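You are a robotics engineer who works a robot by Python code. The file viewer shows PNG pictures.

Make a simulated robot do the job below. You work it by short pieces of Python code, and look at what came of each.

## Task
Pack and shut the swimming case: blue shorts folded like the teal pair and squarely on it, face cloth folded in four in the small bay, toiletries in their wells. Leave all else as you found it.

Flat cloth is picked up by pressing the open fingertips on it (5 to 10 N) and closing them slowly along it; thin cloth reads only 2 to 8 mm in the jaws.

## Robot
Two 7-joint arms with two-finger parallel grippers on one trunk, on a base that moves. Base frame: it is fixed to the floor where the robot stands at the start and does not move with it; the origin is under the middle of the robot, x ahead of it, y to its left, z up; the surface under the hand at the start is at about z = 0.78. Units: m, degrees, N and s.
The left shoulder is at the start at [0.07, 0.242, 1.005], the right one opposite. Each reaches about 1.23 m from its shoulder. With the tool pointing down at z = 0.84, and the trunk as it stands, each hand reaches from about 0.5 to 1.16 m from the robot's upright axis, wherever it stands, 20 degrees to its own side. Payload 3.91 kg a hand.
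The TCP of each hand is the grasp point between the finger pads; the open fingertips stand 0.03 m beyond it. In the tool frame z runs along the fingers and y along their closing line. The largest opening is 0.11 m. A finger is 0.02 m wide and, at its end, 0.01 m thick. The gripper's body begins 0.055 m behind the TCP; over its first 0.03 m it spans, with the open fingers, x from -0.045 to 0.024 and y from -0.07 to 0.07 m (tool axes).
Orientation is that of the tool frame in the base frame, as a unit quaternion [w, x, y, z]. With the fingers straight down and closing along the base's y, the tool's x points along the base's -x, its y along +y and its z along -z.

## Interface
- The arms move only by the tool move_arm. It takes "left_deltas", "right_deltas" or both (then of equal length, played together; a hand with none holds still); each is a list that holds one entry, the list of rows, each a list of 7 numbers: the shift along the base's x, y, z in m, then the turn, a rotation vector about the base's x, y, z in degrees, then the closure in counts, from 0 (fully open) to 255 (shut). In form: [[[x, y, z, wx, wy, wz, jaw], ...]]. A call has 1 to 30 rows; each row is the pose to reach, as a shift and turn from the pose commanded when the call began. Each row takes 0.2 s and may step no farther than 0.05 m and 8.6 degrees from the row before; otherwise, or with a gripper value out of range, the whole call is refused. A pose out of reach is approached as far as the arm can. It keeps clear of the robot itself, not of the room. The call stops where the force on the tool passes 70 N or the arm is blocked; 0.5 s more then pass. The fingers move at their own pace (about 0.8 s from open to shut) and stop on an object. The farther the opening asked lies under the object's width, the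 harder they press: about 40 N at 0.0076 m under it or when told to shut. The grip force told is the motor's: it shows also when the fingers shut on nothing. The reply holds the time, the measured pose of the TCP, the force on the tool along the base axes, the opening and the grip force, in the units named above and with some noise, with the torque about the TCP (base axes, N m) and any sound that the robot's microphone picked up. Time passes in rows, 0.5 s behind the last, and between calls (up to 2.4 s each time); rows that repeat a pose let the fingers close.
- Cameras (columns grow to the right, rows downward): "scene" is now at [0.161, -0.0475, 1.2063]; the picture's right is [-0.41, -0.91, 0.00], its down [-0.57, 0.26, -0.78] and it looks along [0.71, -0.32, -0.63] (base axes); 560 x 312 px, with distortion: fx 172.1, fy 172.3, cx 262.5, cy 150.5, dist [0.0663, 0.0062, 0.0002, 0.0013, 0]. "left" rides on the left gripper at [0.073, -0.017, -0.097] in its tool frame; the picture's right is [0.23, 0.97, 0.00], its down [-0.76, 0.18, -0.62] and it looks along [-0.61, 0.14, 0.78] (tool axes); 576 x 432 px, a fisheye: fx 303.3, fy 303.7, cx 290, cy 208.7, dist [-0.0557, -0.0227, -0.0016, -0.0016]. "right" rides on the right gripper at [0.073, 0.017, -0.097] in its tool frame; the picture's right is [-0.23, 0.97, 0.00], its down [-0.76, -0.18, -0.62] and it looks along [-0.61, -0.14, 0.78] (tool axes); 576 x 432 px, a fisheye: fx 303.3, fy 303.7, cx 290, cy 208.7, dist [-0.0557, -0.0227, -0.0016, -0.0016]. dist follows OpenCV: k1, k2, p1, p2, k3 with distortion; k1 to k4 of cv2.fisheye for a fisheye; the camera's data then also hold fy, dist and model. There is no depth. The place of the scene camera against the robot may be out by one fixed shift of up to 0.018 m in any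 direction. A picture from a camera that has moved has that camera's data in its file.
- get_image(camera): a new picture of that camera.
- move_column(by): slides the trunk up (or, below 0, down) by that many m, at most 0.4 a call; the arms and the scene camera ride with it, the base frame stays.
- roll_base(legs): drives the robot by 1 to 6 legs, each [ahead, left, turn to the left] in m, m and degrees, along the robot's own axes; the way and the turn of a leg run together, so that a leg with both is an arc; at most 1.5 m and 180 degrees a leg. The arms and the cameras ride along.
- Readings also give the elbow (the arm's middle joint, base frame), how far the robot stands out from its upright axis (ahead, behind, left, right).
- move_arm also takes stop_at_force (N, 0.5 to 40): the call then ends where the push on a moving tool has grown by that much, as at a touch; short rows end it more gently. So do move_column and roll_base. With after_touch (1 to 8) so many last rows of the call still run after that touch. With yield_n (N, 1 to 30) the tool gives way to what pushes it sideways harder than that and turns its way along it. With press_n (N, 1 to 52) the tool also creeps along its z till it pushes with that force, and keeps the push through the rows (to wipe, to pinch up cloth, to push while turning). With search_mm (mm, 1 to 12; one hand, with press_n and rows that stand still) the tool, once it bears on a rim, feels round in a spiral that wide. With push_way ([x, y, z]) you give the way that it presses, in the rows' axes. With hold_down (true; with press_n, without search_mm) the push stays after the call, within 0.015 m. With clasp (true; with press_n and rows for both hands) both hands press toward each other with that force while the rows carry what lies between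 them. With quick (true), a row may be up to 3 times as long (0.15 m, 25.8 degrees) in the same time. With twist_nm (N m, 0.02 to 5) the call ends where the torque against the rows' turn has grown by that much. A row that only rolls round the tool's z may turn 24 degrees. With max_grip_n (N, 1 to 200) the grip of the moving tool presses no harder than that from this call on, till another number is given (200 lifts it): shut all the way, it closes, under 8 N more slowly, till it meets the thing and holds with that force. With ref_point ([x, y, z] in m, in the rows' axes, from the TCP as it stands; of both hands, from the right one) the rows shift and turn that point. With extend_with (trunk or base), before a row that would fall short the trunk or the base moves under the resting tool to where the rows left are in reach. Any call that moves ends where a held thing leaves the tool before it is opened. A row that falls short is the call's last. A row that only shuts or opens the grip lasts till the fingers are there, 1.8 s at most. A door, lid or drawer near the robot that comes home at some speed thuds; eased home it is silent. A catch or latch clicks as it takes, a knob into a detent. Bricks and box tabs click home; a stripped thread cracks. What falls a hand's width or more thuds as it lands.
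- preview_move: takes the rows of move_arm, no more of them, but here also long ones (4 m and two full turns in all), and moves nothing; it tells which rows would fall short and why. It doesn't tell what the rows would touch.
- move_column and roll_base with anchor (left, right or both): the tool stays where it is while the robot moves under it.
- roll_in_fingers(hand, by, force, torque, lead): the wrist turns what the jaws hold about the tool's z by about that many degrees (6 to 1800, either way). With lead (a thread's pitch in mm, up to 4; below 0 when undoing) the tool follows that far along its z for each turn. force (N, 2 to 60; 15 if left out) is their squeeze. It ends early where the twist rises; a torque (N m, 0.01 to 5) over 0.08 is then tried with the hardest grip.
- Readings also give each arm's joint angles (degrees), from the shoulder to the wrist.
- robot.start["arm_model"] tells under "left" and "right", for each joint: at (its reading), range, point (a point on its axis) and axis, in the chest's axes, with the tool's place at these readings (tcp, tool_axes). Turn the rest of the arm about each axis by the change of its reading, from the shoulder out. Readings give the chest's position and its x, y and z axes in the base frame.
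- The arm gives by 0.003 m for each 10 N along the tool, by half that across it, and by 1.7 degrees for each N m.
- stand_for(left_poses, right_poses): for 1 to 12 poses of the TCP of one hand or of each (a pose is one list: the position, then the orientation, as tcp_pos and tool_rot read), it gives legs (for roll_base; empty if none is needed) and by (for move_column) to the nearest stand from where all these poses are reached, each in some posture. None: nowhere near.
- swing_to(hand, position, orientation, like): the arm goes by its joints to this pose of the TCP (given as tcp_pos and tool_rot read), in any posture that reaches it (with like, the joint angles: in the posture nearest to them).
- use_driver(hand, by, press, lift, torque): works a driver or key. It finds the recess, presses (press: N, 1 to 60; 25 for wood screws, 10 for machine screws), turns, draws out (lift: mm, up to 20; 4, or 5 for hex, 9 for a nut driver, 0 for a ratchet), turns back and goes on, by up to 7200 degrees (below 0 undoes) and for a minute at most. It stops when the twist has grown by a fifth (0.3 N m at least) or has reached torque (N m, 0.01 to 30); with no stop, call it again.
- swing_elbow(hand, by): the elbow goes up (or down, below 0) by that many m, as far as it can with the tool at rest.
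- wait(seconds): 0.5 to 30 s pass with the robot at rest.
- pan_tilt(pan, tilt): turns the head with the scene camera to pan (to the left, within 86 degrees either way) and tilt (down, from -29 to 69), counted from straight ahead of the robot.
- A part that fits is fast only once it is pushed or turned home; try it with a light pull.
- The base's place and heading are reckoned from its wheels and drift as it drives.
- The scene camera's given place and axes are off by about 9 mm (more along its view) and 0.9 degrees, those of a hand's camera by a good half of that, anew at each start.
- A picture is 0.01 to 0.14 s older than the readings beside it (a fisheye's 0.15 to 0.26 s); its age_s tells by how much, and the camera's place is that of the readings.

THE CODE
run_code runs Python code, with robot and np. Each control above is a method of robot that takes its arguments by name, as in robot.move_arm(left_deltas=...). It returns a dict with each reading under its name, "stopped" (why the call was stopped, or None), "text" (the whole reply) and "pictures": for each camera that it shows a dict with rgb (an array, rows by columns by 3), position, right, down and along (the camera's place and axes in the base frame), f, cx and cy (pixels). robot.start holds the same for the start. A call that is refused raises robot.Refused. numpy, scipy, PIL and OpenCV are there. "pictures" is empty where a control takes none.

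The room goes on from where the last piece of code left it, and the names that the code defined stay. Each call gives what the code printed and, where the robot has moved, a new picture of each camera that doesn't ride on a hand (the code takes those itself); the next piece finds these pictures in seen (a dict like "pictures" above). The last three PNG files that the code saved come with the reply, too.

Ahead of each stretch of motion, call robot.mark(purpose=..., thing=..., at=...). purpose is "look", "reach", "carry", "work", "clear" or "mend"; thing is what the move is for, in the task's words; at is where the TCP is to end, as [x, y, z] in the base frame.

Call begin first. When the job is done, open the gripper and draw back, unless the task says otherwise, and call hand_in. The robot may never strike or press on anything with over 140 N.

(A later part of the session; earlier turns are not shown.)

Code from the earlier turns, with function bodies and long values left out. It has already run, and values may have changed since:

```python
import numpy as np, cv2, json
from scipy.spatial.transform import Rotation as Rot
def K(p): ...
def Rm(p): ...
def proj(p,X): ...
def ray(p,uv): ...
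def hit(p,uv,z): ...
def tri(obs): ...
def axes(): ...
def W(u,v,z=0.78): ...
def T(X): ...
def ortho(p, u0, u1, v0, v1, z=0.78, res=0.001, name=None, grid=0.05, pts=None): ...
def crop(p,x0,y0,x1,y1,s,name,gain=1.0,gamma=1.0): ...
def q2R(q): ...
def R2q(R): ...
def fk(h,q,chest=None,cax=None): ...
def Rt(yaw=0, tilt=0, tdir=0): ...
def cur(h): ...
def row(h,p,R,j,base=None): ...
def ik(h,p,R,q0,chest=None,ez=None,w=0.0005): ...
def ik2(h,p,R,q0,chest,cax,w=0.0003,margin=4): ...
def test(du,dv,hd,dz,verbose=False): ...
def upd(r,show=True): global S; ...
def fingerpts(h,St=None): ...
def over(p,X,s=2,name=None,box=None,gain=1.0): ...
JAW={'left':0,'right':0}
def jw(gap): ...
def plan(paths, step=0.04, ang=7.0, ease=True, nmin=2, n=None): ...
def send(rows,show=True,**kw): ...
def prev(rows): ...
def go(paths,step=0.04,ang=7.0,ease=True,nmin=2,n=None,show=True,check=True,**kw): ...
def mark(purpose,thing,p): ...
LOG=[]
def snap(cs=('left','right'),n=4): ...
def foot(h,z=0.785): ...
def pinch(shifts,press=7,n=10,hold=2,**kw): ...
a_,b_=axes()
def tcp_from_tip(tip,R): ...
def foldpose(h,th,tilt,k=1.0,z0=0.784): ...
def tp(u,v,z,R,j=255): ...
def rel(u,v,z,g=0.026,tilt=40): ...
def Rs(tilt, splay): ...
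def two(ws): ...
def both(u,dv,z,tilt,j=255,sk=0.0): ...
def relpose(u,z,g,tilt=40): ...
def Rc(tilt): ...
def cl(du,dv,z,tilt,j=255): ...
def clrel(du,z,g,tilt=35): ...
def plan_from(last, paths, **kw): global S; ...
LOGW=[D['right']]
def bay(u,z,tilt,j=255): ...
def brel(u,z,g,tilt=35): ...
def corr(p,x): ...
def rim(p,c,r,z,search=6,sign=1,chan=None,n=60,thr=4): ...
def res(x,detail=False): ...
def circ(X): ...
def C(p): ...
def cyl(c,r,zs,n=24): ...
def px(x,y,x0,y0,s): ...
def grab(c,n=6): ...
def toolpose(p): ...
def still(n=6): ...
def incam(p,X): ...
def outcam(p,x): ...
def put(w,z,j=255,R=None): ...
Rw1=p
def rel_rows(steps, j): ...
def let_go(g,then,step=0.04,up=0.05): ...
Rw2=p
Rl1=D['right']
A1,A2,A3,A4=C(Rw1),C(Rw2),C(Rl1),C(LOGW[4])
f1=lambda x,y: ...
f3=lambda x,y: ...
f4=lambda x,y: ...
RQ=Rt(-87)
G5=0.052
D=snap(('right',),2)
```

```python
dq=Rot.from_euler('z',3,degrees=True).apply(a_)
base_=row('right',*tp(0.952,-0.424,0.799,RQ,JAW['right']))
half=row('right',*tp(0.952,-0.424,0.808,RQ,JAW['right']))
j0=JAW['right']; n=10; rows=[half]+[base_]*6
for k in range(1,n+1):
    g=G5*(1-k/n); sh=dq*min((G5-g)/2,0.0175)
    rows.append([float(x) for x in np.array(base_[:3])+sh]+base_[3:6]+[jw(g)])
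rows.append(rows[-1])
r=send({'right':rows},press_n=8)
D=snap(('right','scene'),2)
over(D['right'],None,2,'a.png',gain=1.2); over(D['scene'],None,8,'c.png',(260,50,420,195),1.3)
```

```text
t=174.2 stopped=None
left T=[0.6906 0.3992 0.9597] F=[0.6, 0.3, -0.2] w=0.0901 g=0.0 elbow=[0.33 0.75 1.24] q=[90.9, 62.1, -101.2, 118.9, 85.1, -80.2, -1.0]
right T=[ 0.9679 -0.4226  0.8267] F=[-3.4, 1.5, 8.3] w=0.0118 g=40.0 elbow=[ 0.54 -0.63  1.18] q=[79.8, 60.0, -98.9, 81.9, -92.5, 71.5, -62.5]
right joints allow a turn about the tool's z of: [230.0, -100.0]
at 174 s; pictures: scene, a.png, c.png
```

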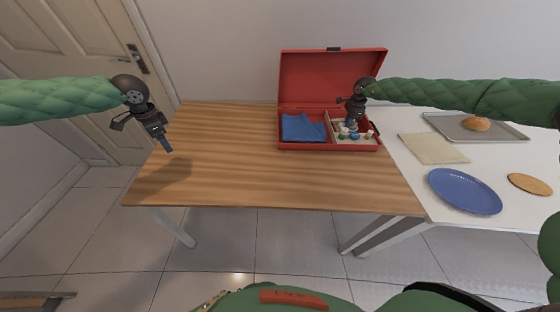

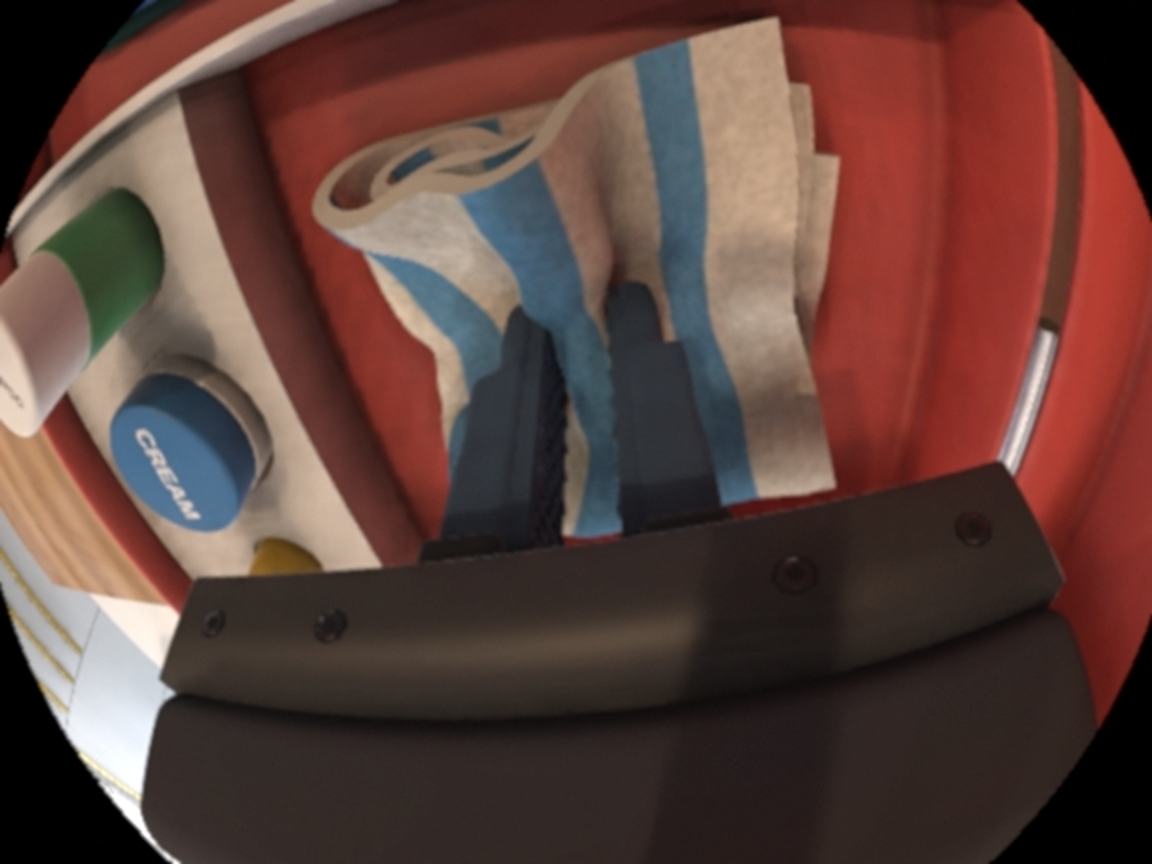

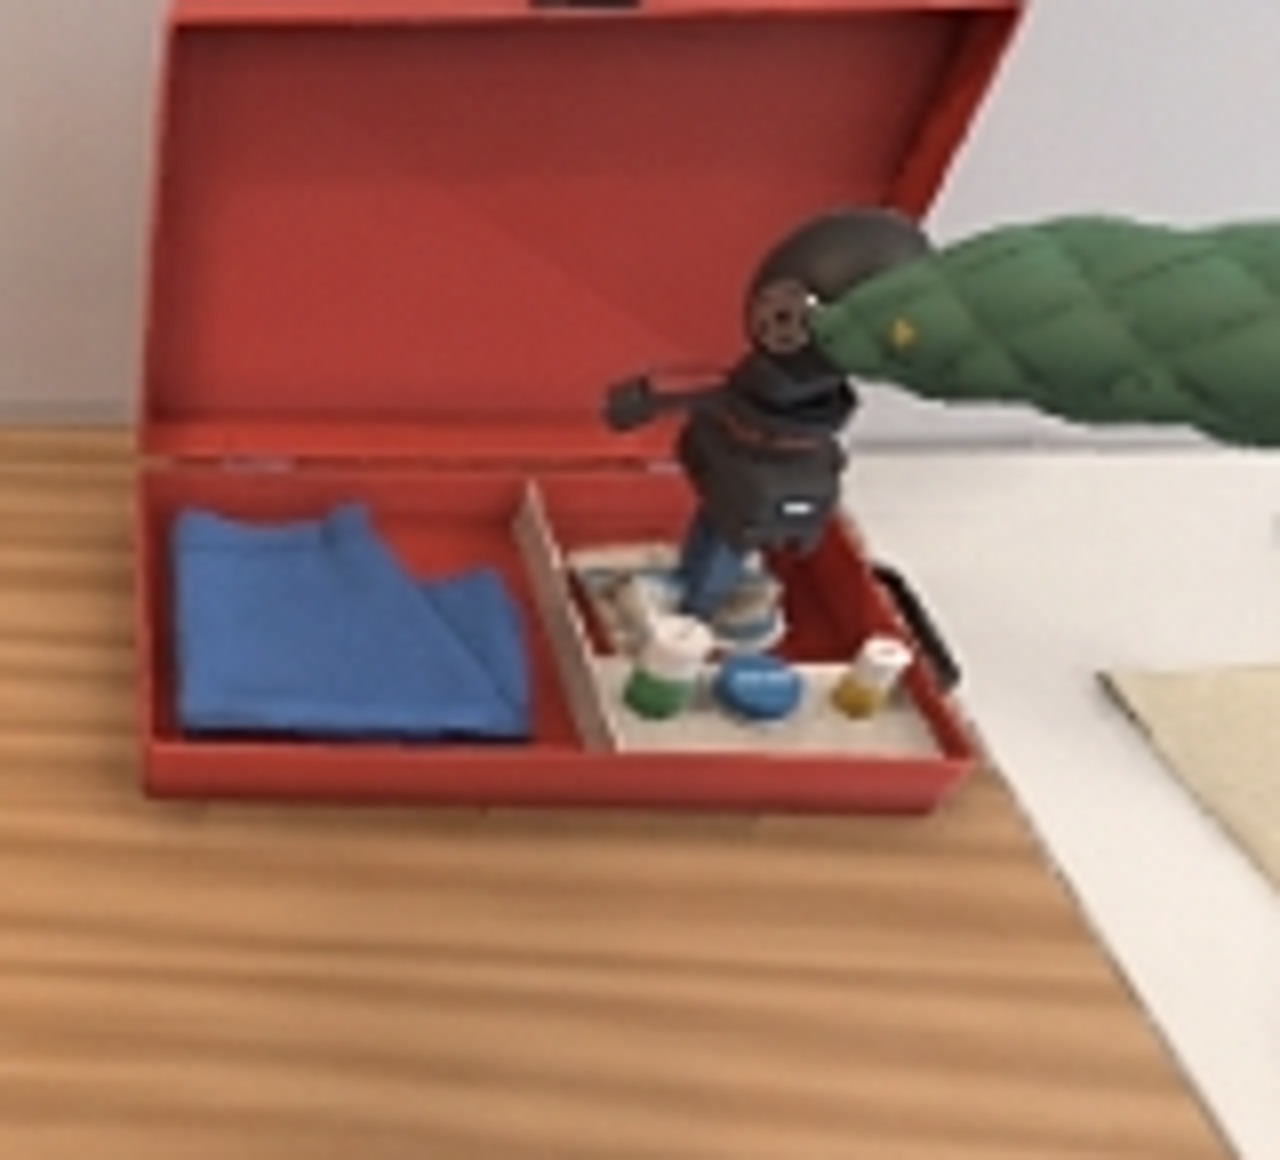

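```python
go({'right':[tp(0.972,-0.423,0.83,RQ),tp(0.99,-0.423,0.865,Rt(-88,8,0)),tp(1.02,-0.423,0.87,Rt(-90,18,0))]},step=0.02)
D=snap(('right','scene'),2)
over(D['right'],None,2,'a.png',gain=1.2); over(D['scene'],None,10,'c.png',(305,85,400,165),1.3)
```

```text
t=176.0 stopped=None
left T=[0.6899 0.3984 0.9594] F=[-0.3, 0.6, 0.4] w=0.0901 g=0.0 elbow=[0.33 0.74 1.24] q=[90.6, 62.1, -101.3, 119.0, 84.8, -80.0, -0.9]
right T=[ 1.0135 -0.4243  0.8955] F=[-0.2, 0.3, -0.1] w=0.0115 g=39.4 elbow=[ 0.52 -0.65  1.2 ] q=[82.1, 63.2, -96.4, 87.1, -104.4, 61.1, -53.2]
right joints allow a turn about the tool's z of: [230.0, -120.0]
at 176 s; pictures: scene, a.png, c.png
```

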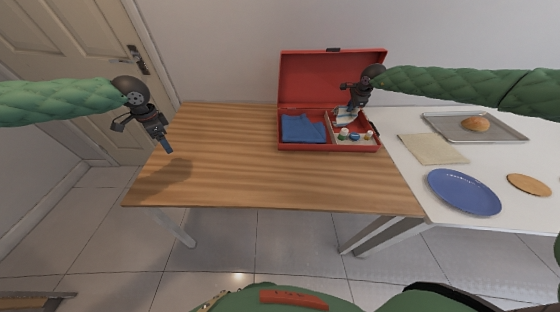

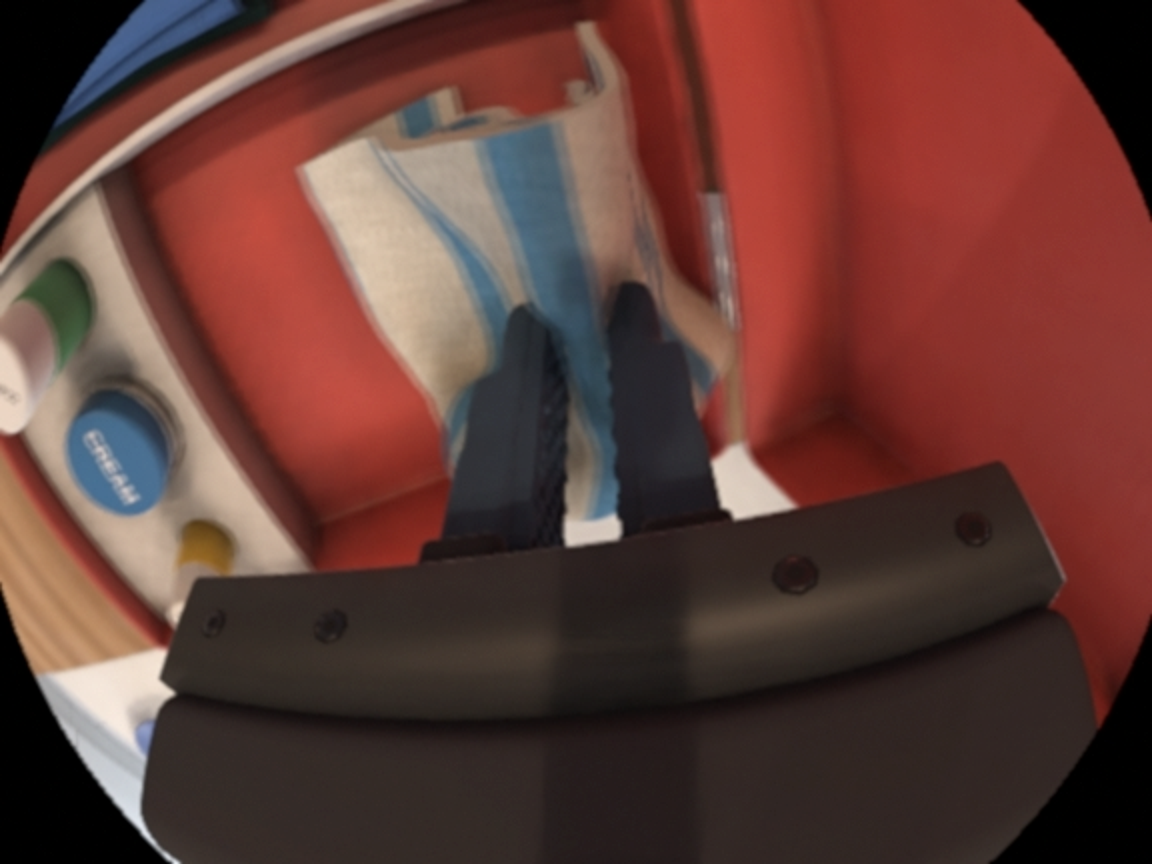

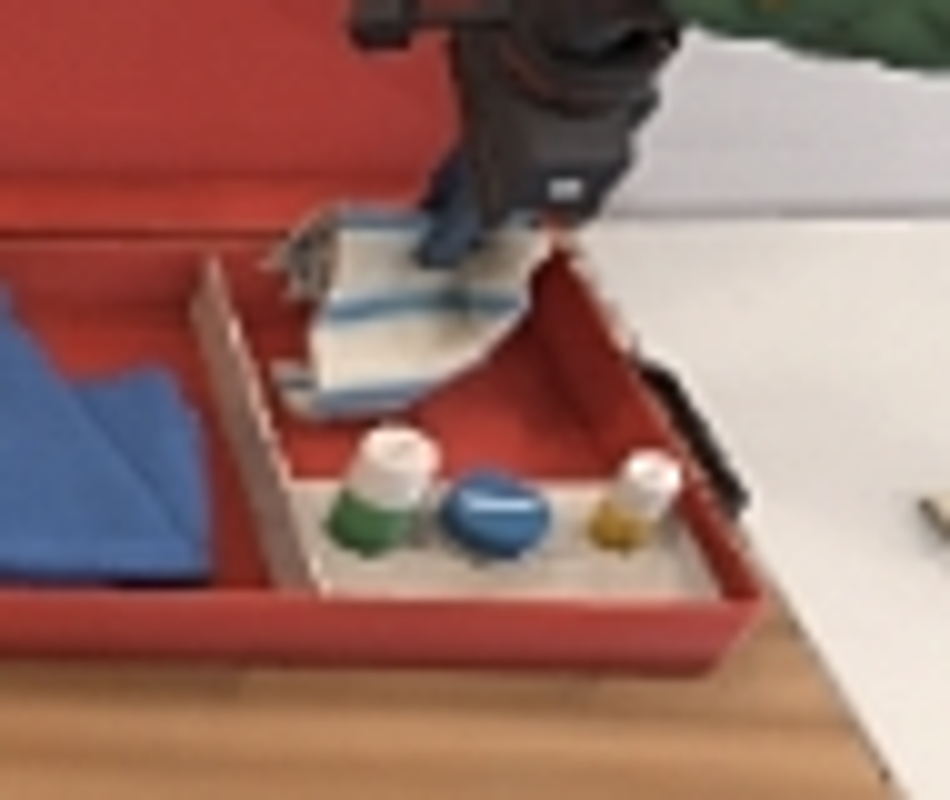

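```python
D=snap(('right','scene'),4); Rh=D['right']
over(D['right'],None,4,'a.png',(130,0,400,280),1.3); over(D['scene'],None,12,'c.png',(315,95,385,150),1.3)
q=C(Rh)
print('loose corner',T(hit(q,[(227,44.5),(200,55),(150,84)],0.788)))
```

```text
loose corner [[ 1.0167 -0.3654  0.788 ]
 [ 0.9977 -0.3661  0.788 ]
 [ 0.9595 -0.3715  0.788 ]]
at 176 s; pictures: a.png, c.png
```

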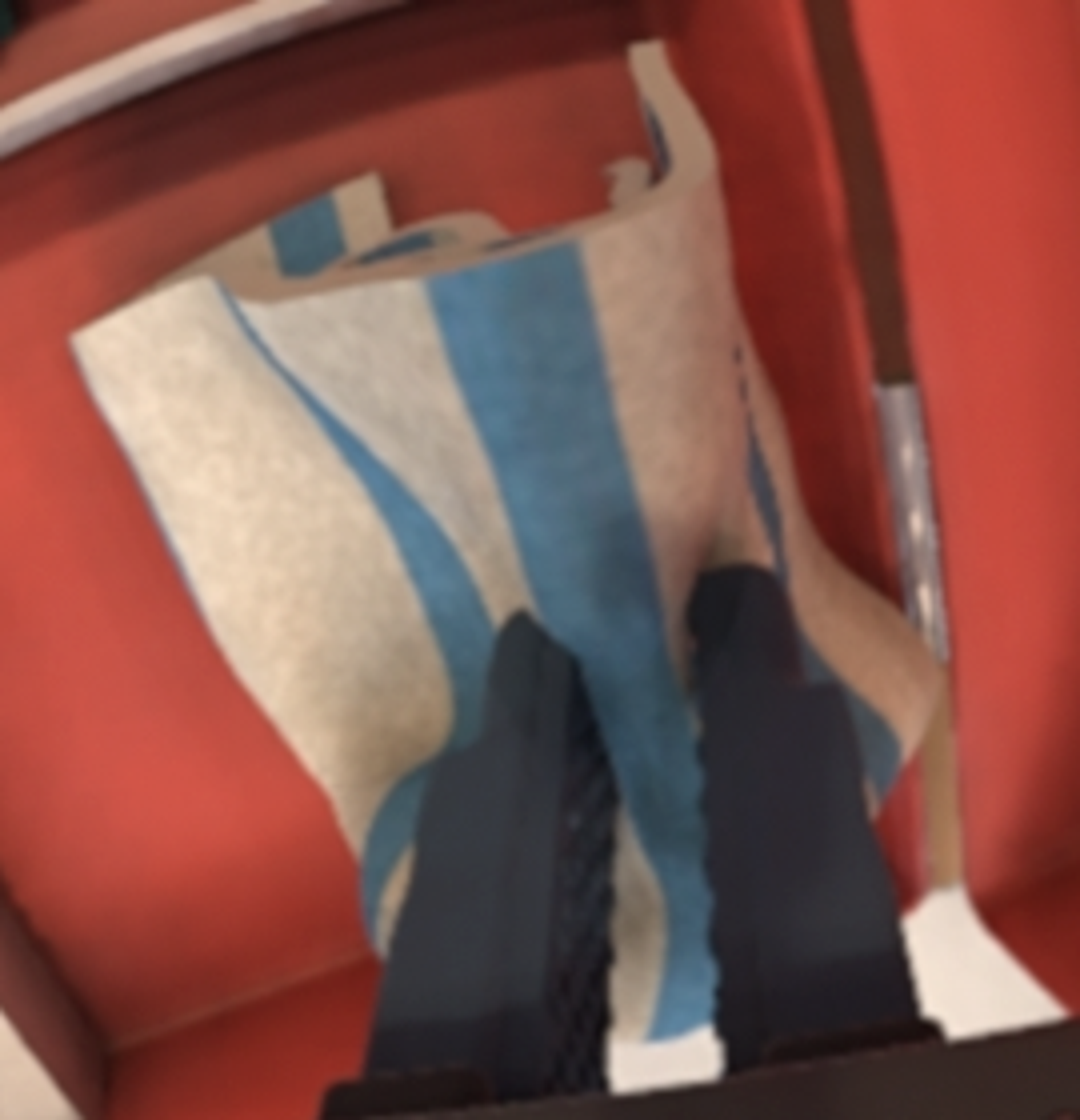

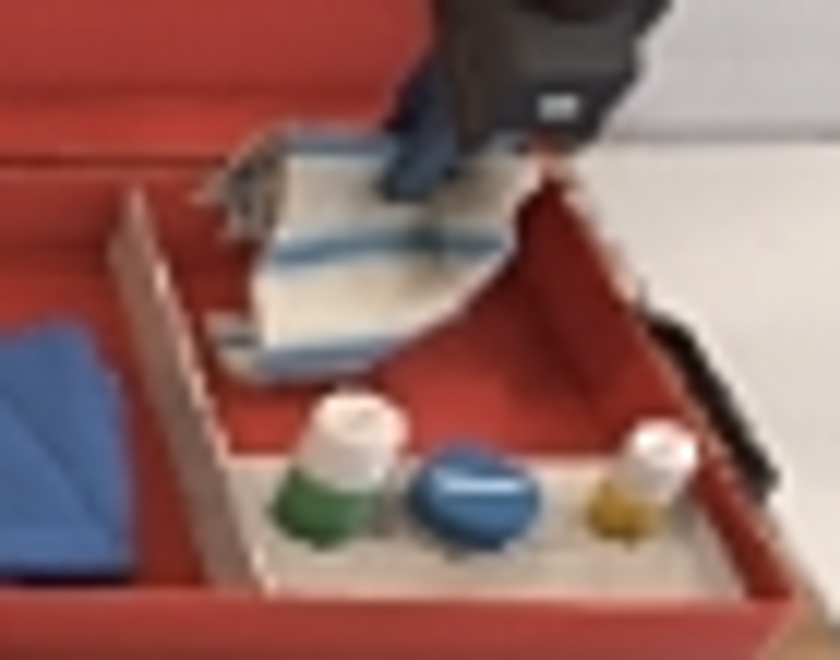

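```python
RF_=Rt(-90)
go({'right':[tp(1.0,-0.423,0.852,Rt(-90,16,0)),tp(0.972,-0.423,0.828,Rt(-90,9,0)),tp(0.961,-0.423,0.803,RF_)]},step=0.016)
D=snap(('right','scene'),2)
over(D['right'],None,2,'a.png',gain=1.2); over(D['scene'],None,10,'c.png',(305,85,400,165),1.3)
```

```text
t=178.1 stopped=None
left T=[0.6896 0.3985 0.9594] F=[-0.5, -0.6, -0.1] w=0.0901 g=0.0 elbow=[0.33 0.74 1.24] q=[90.6, 62.1, -101.3, 119.0, 84.8, -80.0, -0.9]
right T=[ 0.9607 -0.4213  0.8354] F=[1.4, -0.3, 1.3] w=0.0115 g=39.4 elbow=[ 0.53 -0.64  1.19] q=[79.0, 61.3, -97.5, 84.3, -94.2, 71.6, -57.8]
right joints allow a turn about the tool's z of: [230.0, -110.0]
at 178 s; pictures: scene, a.png, c.png
```

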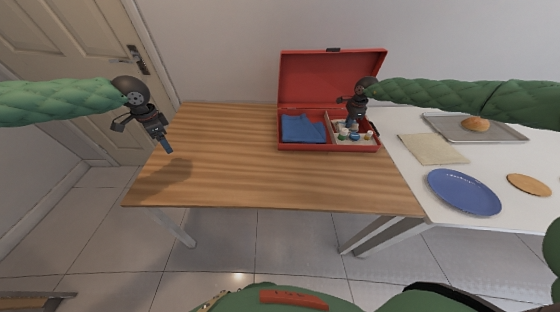

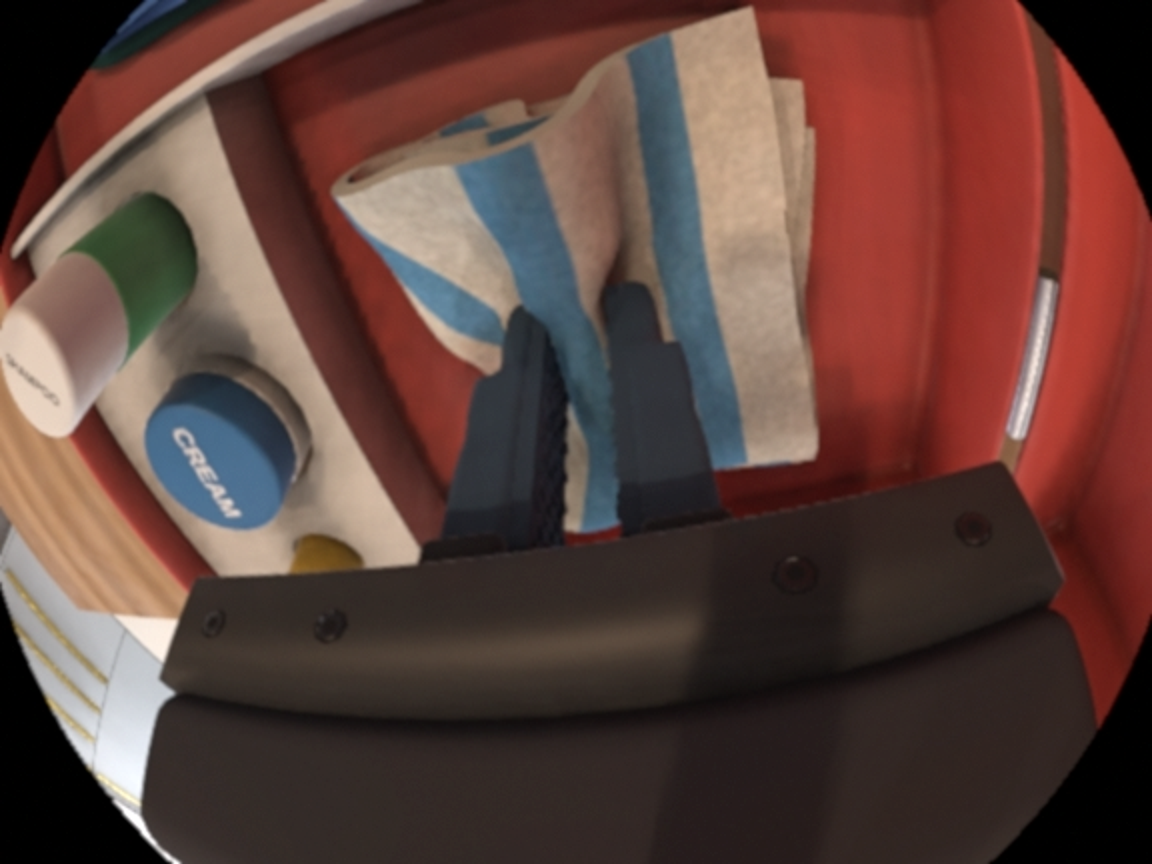

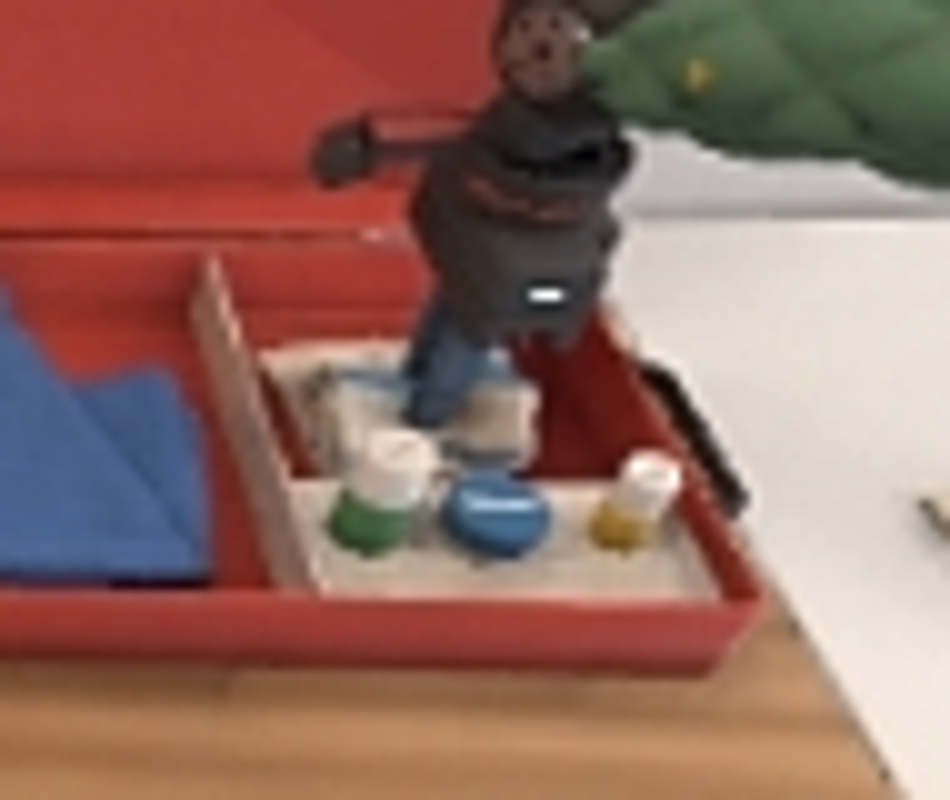

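```python
D=snap(('right',),4); Rh2=D['right']; q=C(Rh2)
over(Rh2,None,8,'a.png',(155,0,320,120),1.3)
print(T(hit(q,[(261,51),(232,62),(280,50)],0.789)))
ortho(q,0.86,1.08,-0.54,-0.32,z=0.792,res=0.0003,name='b.png',grid=0.02,pts=foot('right'))
```

```text
[[ 0.9585 -0.3685  0.789 ]
 [ 0.9438 -0.3701  0.789 ]
 [ 0.9671 -0.3702  0.789 ]]
at 178 s; pictures: a.png, b.png
```

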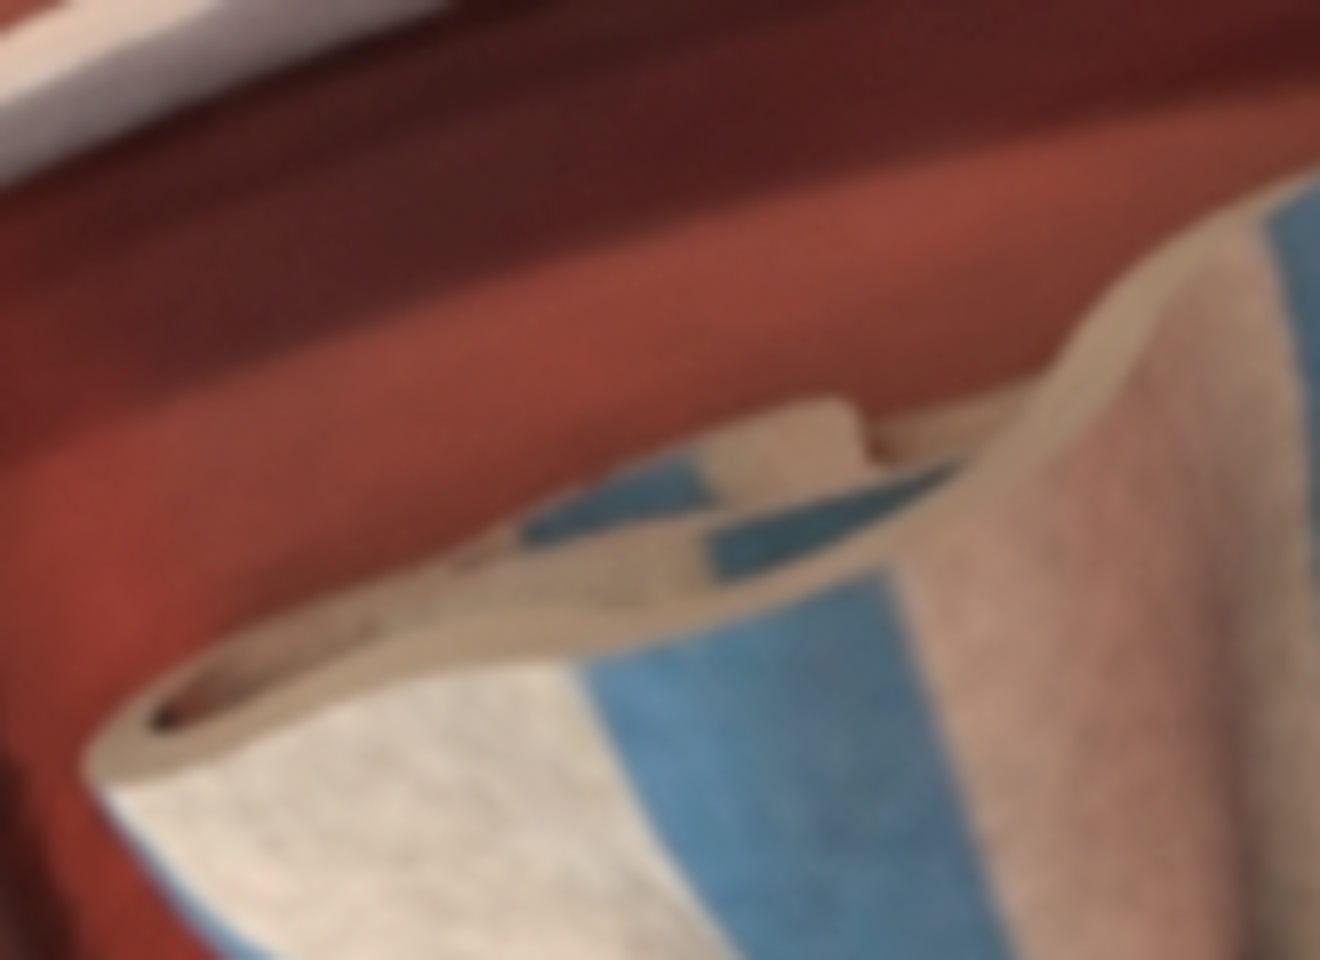

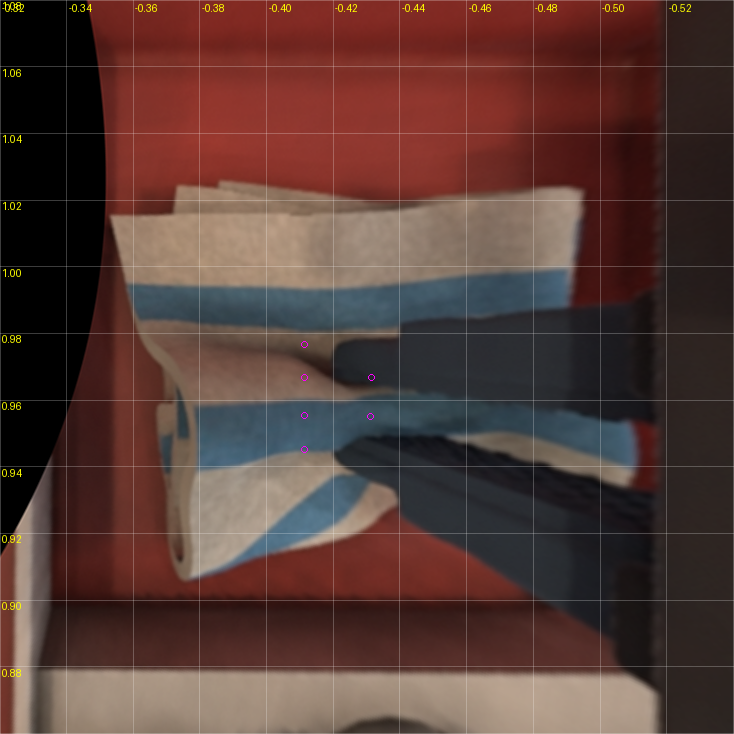

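```python
b0=np.array(row('right',*tp(0.961,-0.422,0.799,RF_,255))[:6]); rows=[list(map(float,b0))+[255]]*3
n=9
for k in range(1,n+1):
    g=0.0115+(0.054-0.0115)*k/n
    rows.append([float(x) for x in b0[:3]-a_*(g-0.0115)/2]+list(map(float,b0[3:]))+[jw(g)])
rows.append(rows[-1])
r=send({'right':rows},press_n=3)
D=snap(('right','scene'),2)
over(D['right'],None,2,'a.png',gain=1.2); over(D['scene'],None,10,'c.png',(305,85,400,165),1.3)
```

```text
t=181.0 stopped=None
left T=[0.6899 0.3987 0.9592] F=[0.8, -0.4, -0.1] w=0.0901 g=0.1 elbow=[0.33 0.74 1.24] q=[90.6, 62.1, -101.3, 118.9, 84.8, -80.0, -0.9]
right T=[ 0.9401 -0.4228  0.8293] F=[1.7, 0.1, 2.7] w=0.0537 g=0.8 elbow=[ 0.51 -0.65  1.19] q=[78.3, 63.0, -97.5, 87.1, -94.8, 71.4, -56.6]
right joints allow a turn about the tool's z of: [230.0, -110.0]
at 181 s; pictures: scene, a.png, c.png
```

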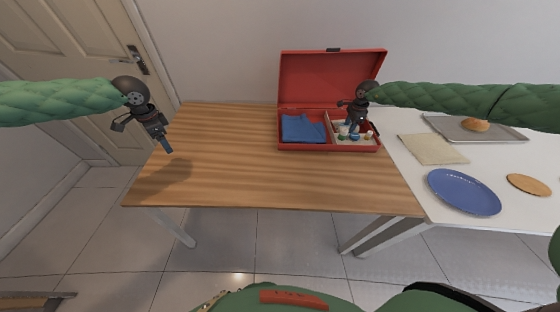

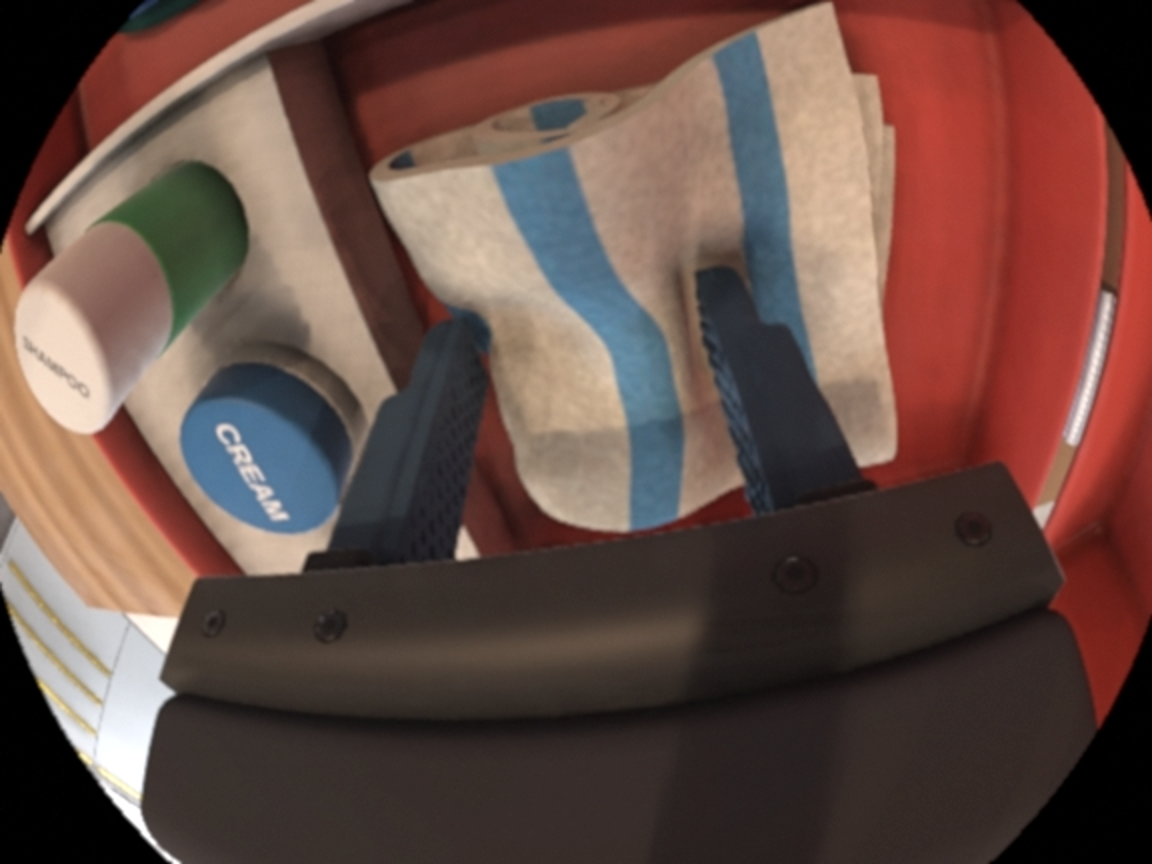

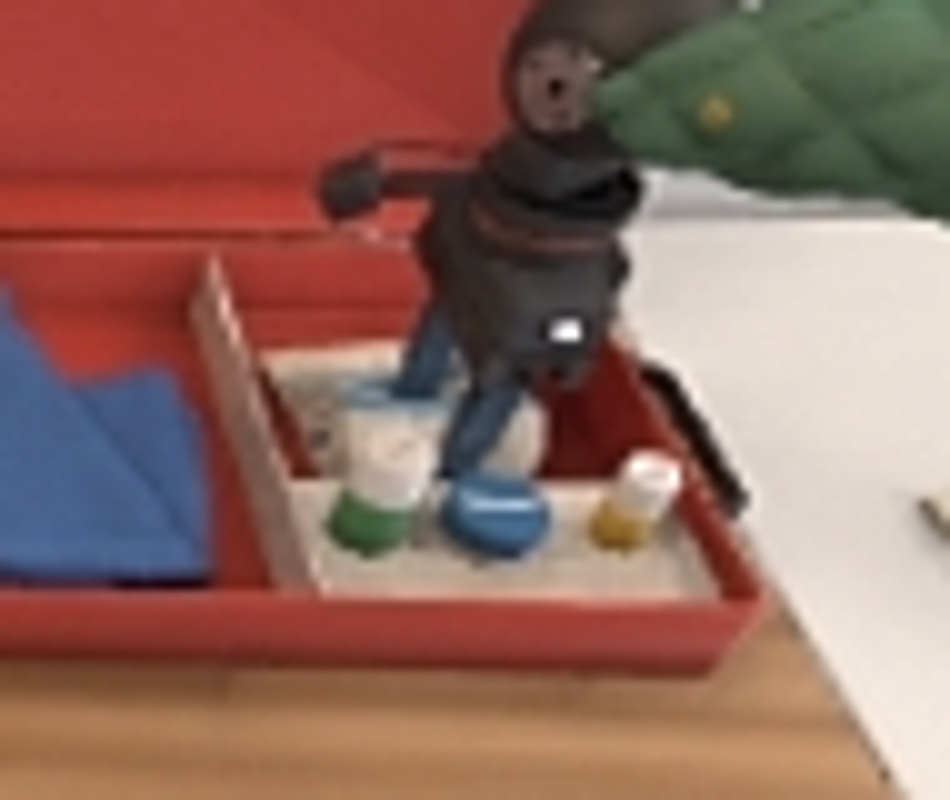

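```python
go({'right':[tp(0.94,-0.4228,0.835,RF_,JAW['right']),tp(0.955,-0.405,0.885,Rt(-90,4,0),jw(0.075))]},step=0.03)
D=snap(('right','scene'),4); Rk1=D['right']
over(D['right'],None,2,'a.png',gain=1.2); over(D['scene'],None,10,'c.png',(305,85,400,165),1.3)
ortho(C(Rk1),0.86,1.08,-0.54,-0.32,z=0.803,res=0.0003,name='b.png',grid=0.02)
```

```text
t=182.2 stopped=None
left T=[0.69   0.3987 0.959 ] F=[0.5, 1.4, 0.4] w=0.0901 g=0.1 elbow=[0.33 0.74 1.24] q=[90.6, 62.1, -101.3, 118.9, 84.8, -80.0, -0.9]
right T=[ 0.9504 -0.4046  0.9151] F=[0.4, -0.5, 0.1] w=0.0748 g=0.1 elbow=[ 0.51 -0.66  1.21] q=[82.6, 64.3, -94.3, 91.3, -96.2, 75.6, -54.2]
right joints allow a turn about the tool's z of: [220.0, -110.0]
at 182 s; pictures: scene, a.png, c.png, b.png
```

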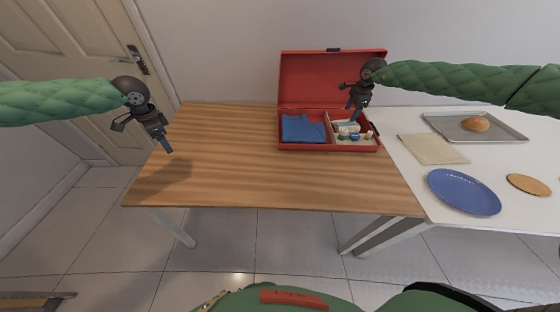

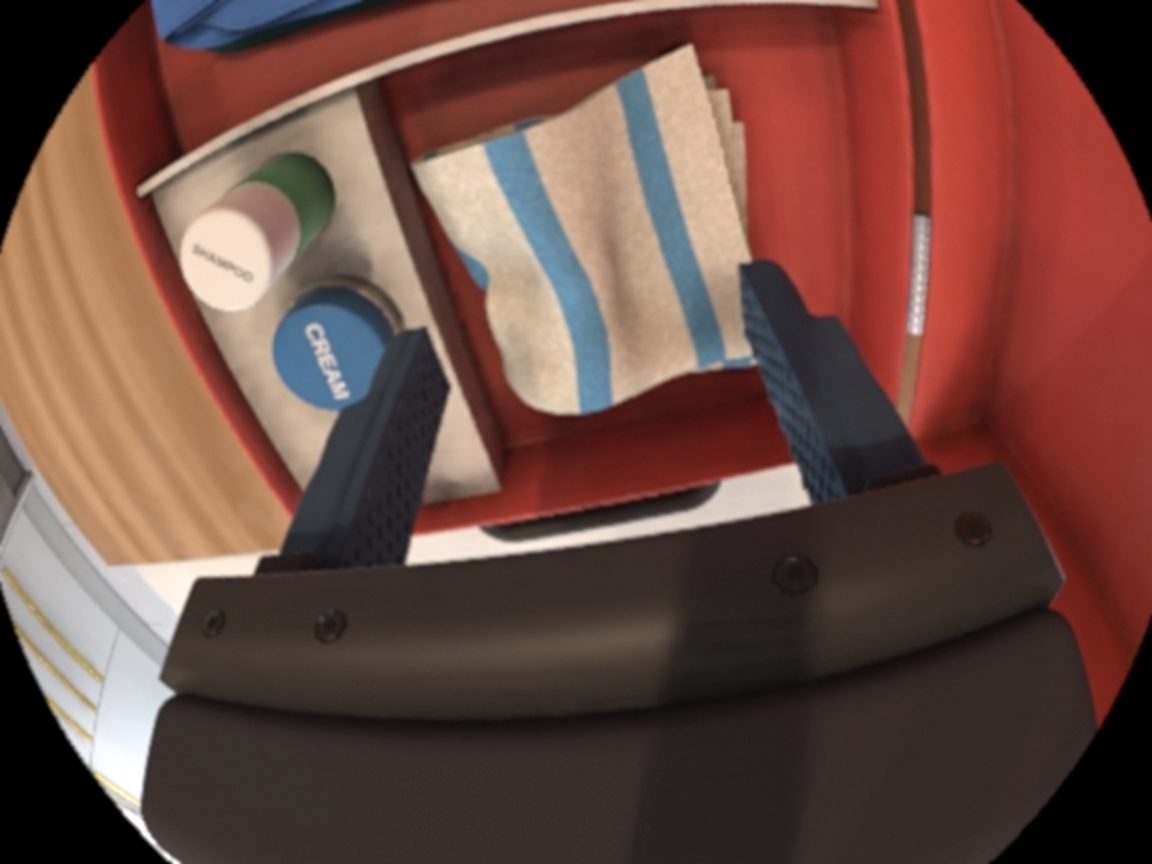

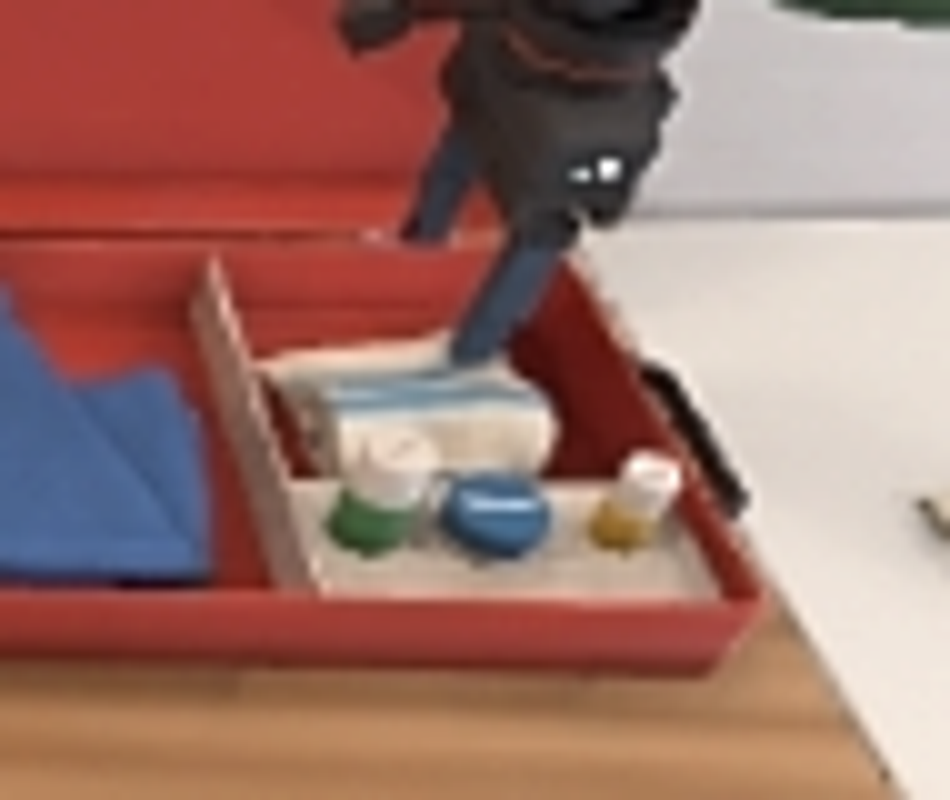

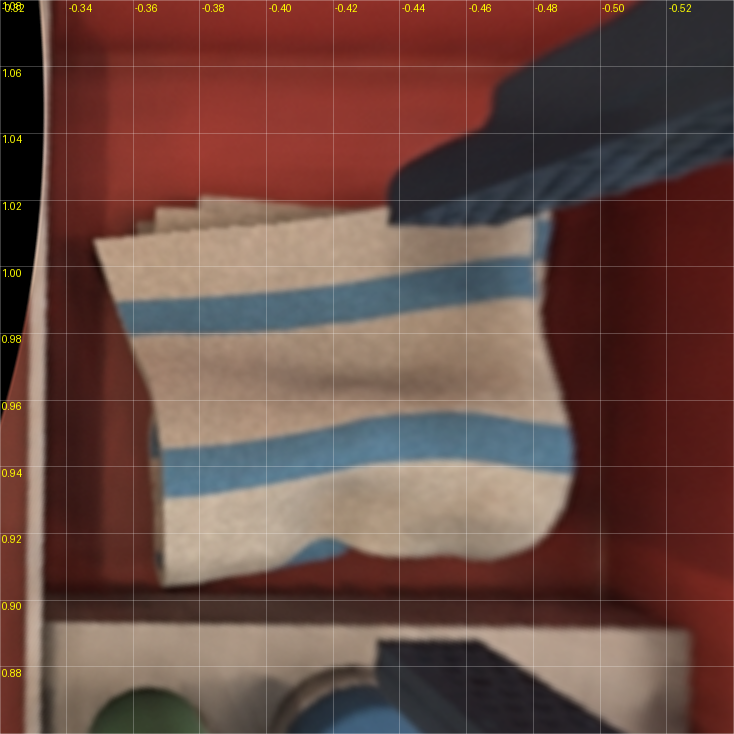

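```python
D=snap(('right','scene'),4); Rk1=D['right']; B1=C(Rk1); B0=C(LOG[-3]['right']); print(T(B0['position']),T(B1['position']))
for k,o in {'stripe1 right':[(B0,f4(654,528)),(B1,f4(595,411))],'stripe1 left':[(B0,f4(530,157)),(B1,f4(505,139))],'far left':[(B0,f4(833,2)),(B1,f4(693,43))],'stripe2 left':[(B0,f4(735,42)),(B1,f4(630,75))]}.items():
    X,e=tri(o);print(k,T(X),e)
# the scene camera, put right by the wells
sc=D['scene']; fs=lambda x,y:px(x,y,305,85,10)
print('check cream top',proj(sc,W(0.858,-0.4236,0.833)),fs(500,502))
over(Rk1,None,7,'a.png',(195,10,385,215),1.2); over(sc,None,16,'b.png',(325,108,375,142),1.2)
```

```text
[ 0.9567 -0.3528  0.9257] [ 0.9609 -0.3332  1.0104]
stripe1 right [ 0.9456 -0.4854  0.8109] [0.0009, 0.0009]
stripe1 left [ 0.9537 -0.3512  0.9217] [0.0034, 0.0034]
far left [ 1.0116 -0.3506  0.7937] [0.0023, 0.0023]
stripe2 left [ 0.9875 -0.3604  0.7877] [0.0024, 0.0024]
check cream top [356.9594 138.4364] (354.5, 134.7)
at 182 s; pictures: a.png, b.png
```

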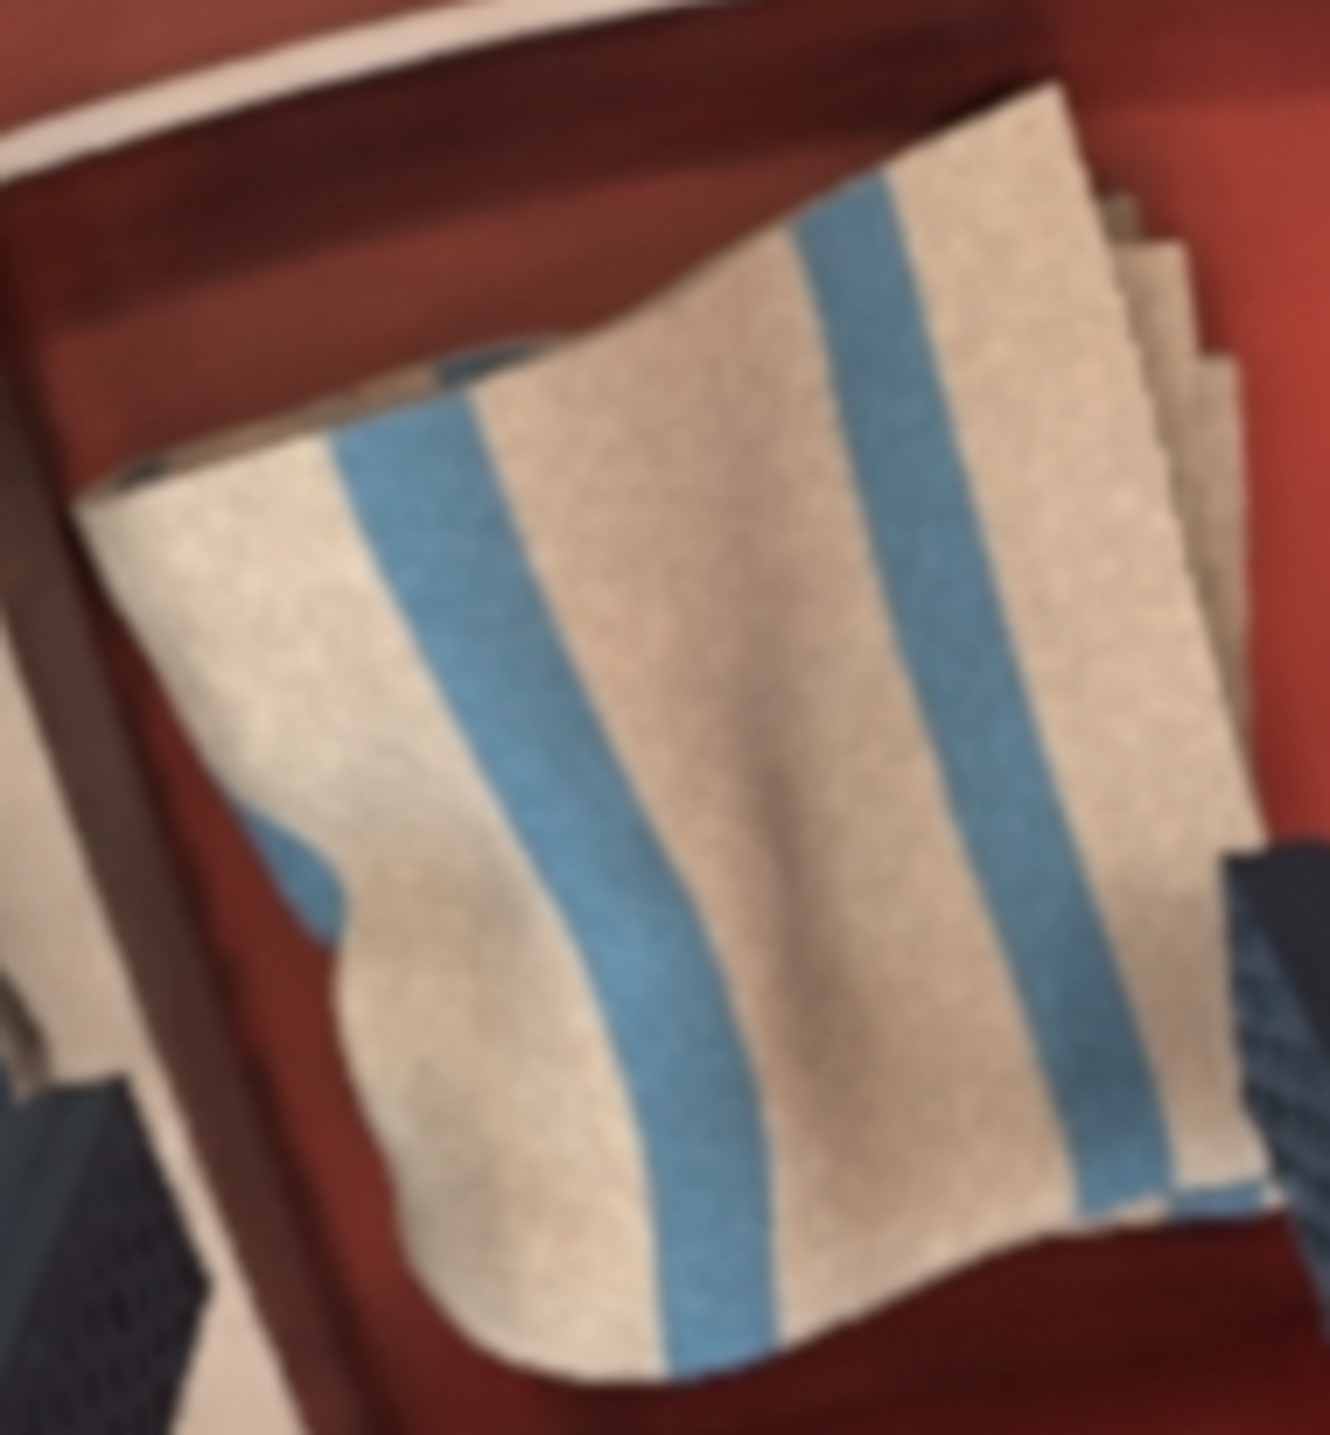

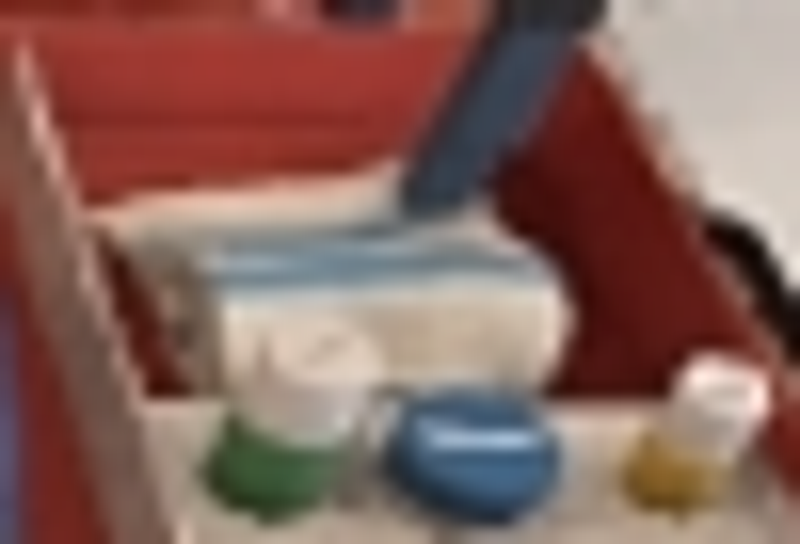

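```python
g0=0.008; R1=Rt(-89,1.0,0)
go({'right':[tp(0.938,-0.438,0.85,R1,jw(0.02)),tp(0.934,-0.442,0.815,R1,jw(g0))]},step=0.022,show=False)
b0=np.array(row('right',*tp(0.934,-0.442,0.803,R1,255))[:6]); rows=[list(map(float,b0))+[jw(g0)]]*5
n=10
for k in range(1,n+1):
    g=g0+(0.082-g0)*k/n
    rows.append([float(x) for x in b0[:3]+a_*(g-g0)/2]+list(map(float,b0[3:]))+[jw(g)])
r=send({'right':rows},press_n=3)
D=snap(('right','scene'),2)
over(D['right'],None,2,'a.png',gain=1.2); over(D['scene'],None,10,'c.png',(305,85,400,165),1.3)
```

```text
t=187.3 stopped=None
left T=[0.6898 0.3986 0.9593] F=[0.2, 0.6, 0.1] w=0.0901 g=0.0 elbow=[0.33 0.75 1.24] q=[90.8, 62.1, -101.2, 119.0, 85.0, -80.1, -0.9]
right T=[ 0.9701 -0.4433  0.8316] F=[-1.0, 1.2, 1.1] w=0.082 g=0.1 elbow=[ 0.53 -0.64  1.18] q=[78.2, 61.4, -96.4, 81.7, -93.8, 71.4, -61.9]
right joints allow a turn about the tool's z of: [230.0, -110.0]
at 187 s; pictures: scene, a.png, c.png
```

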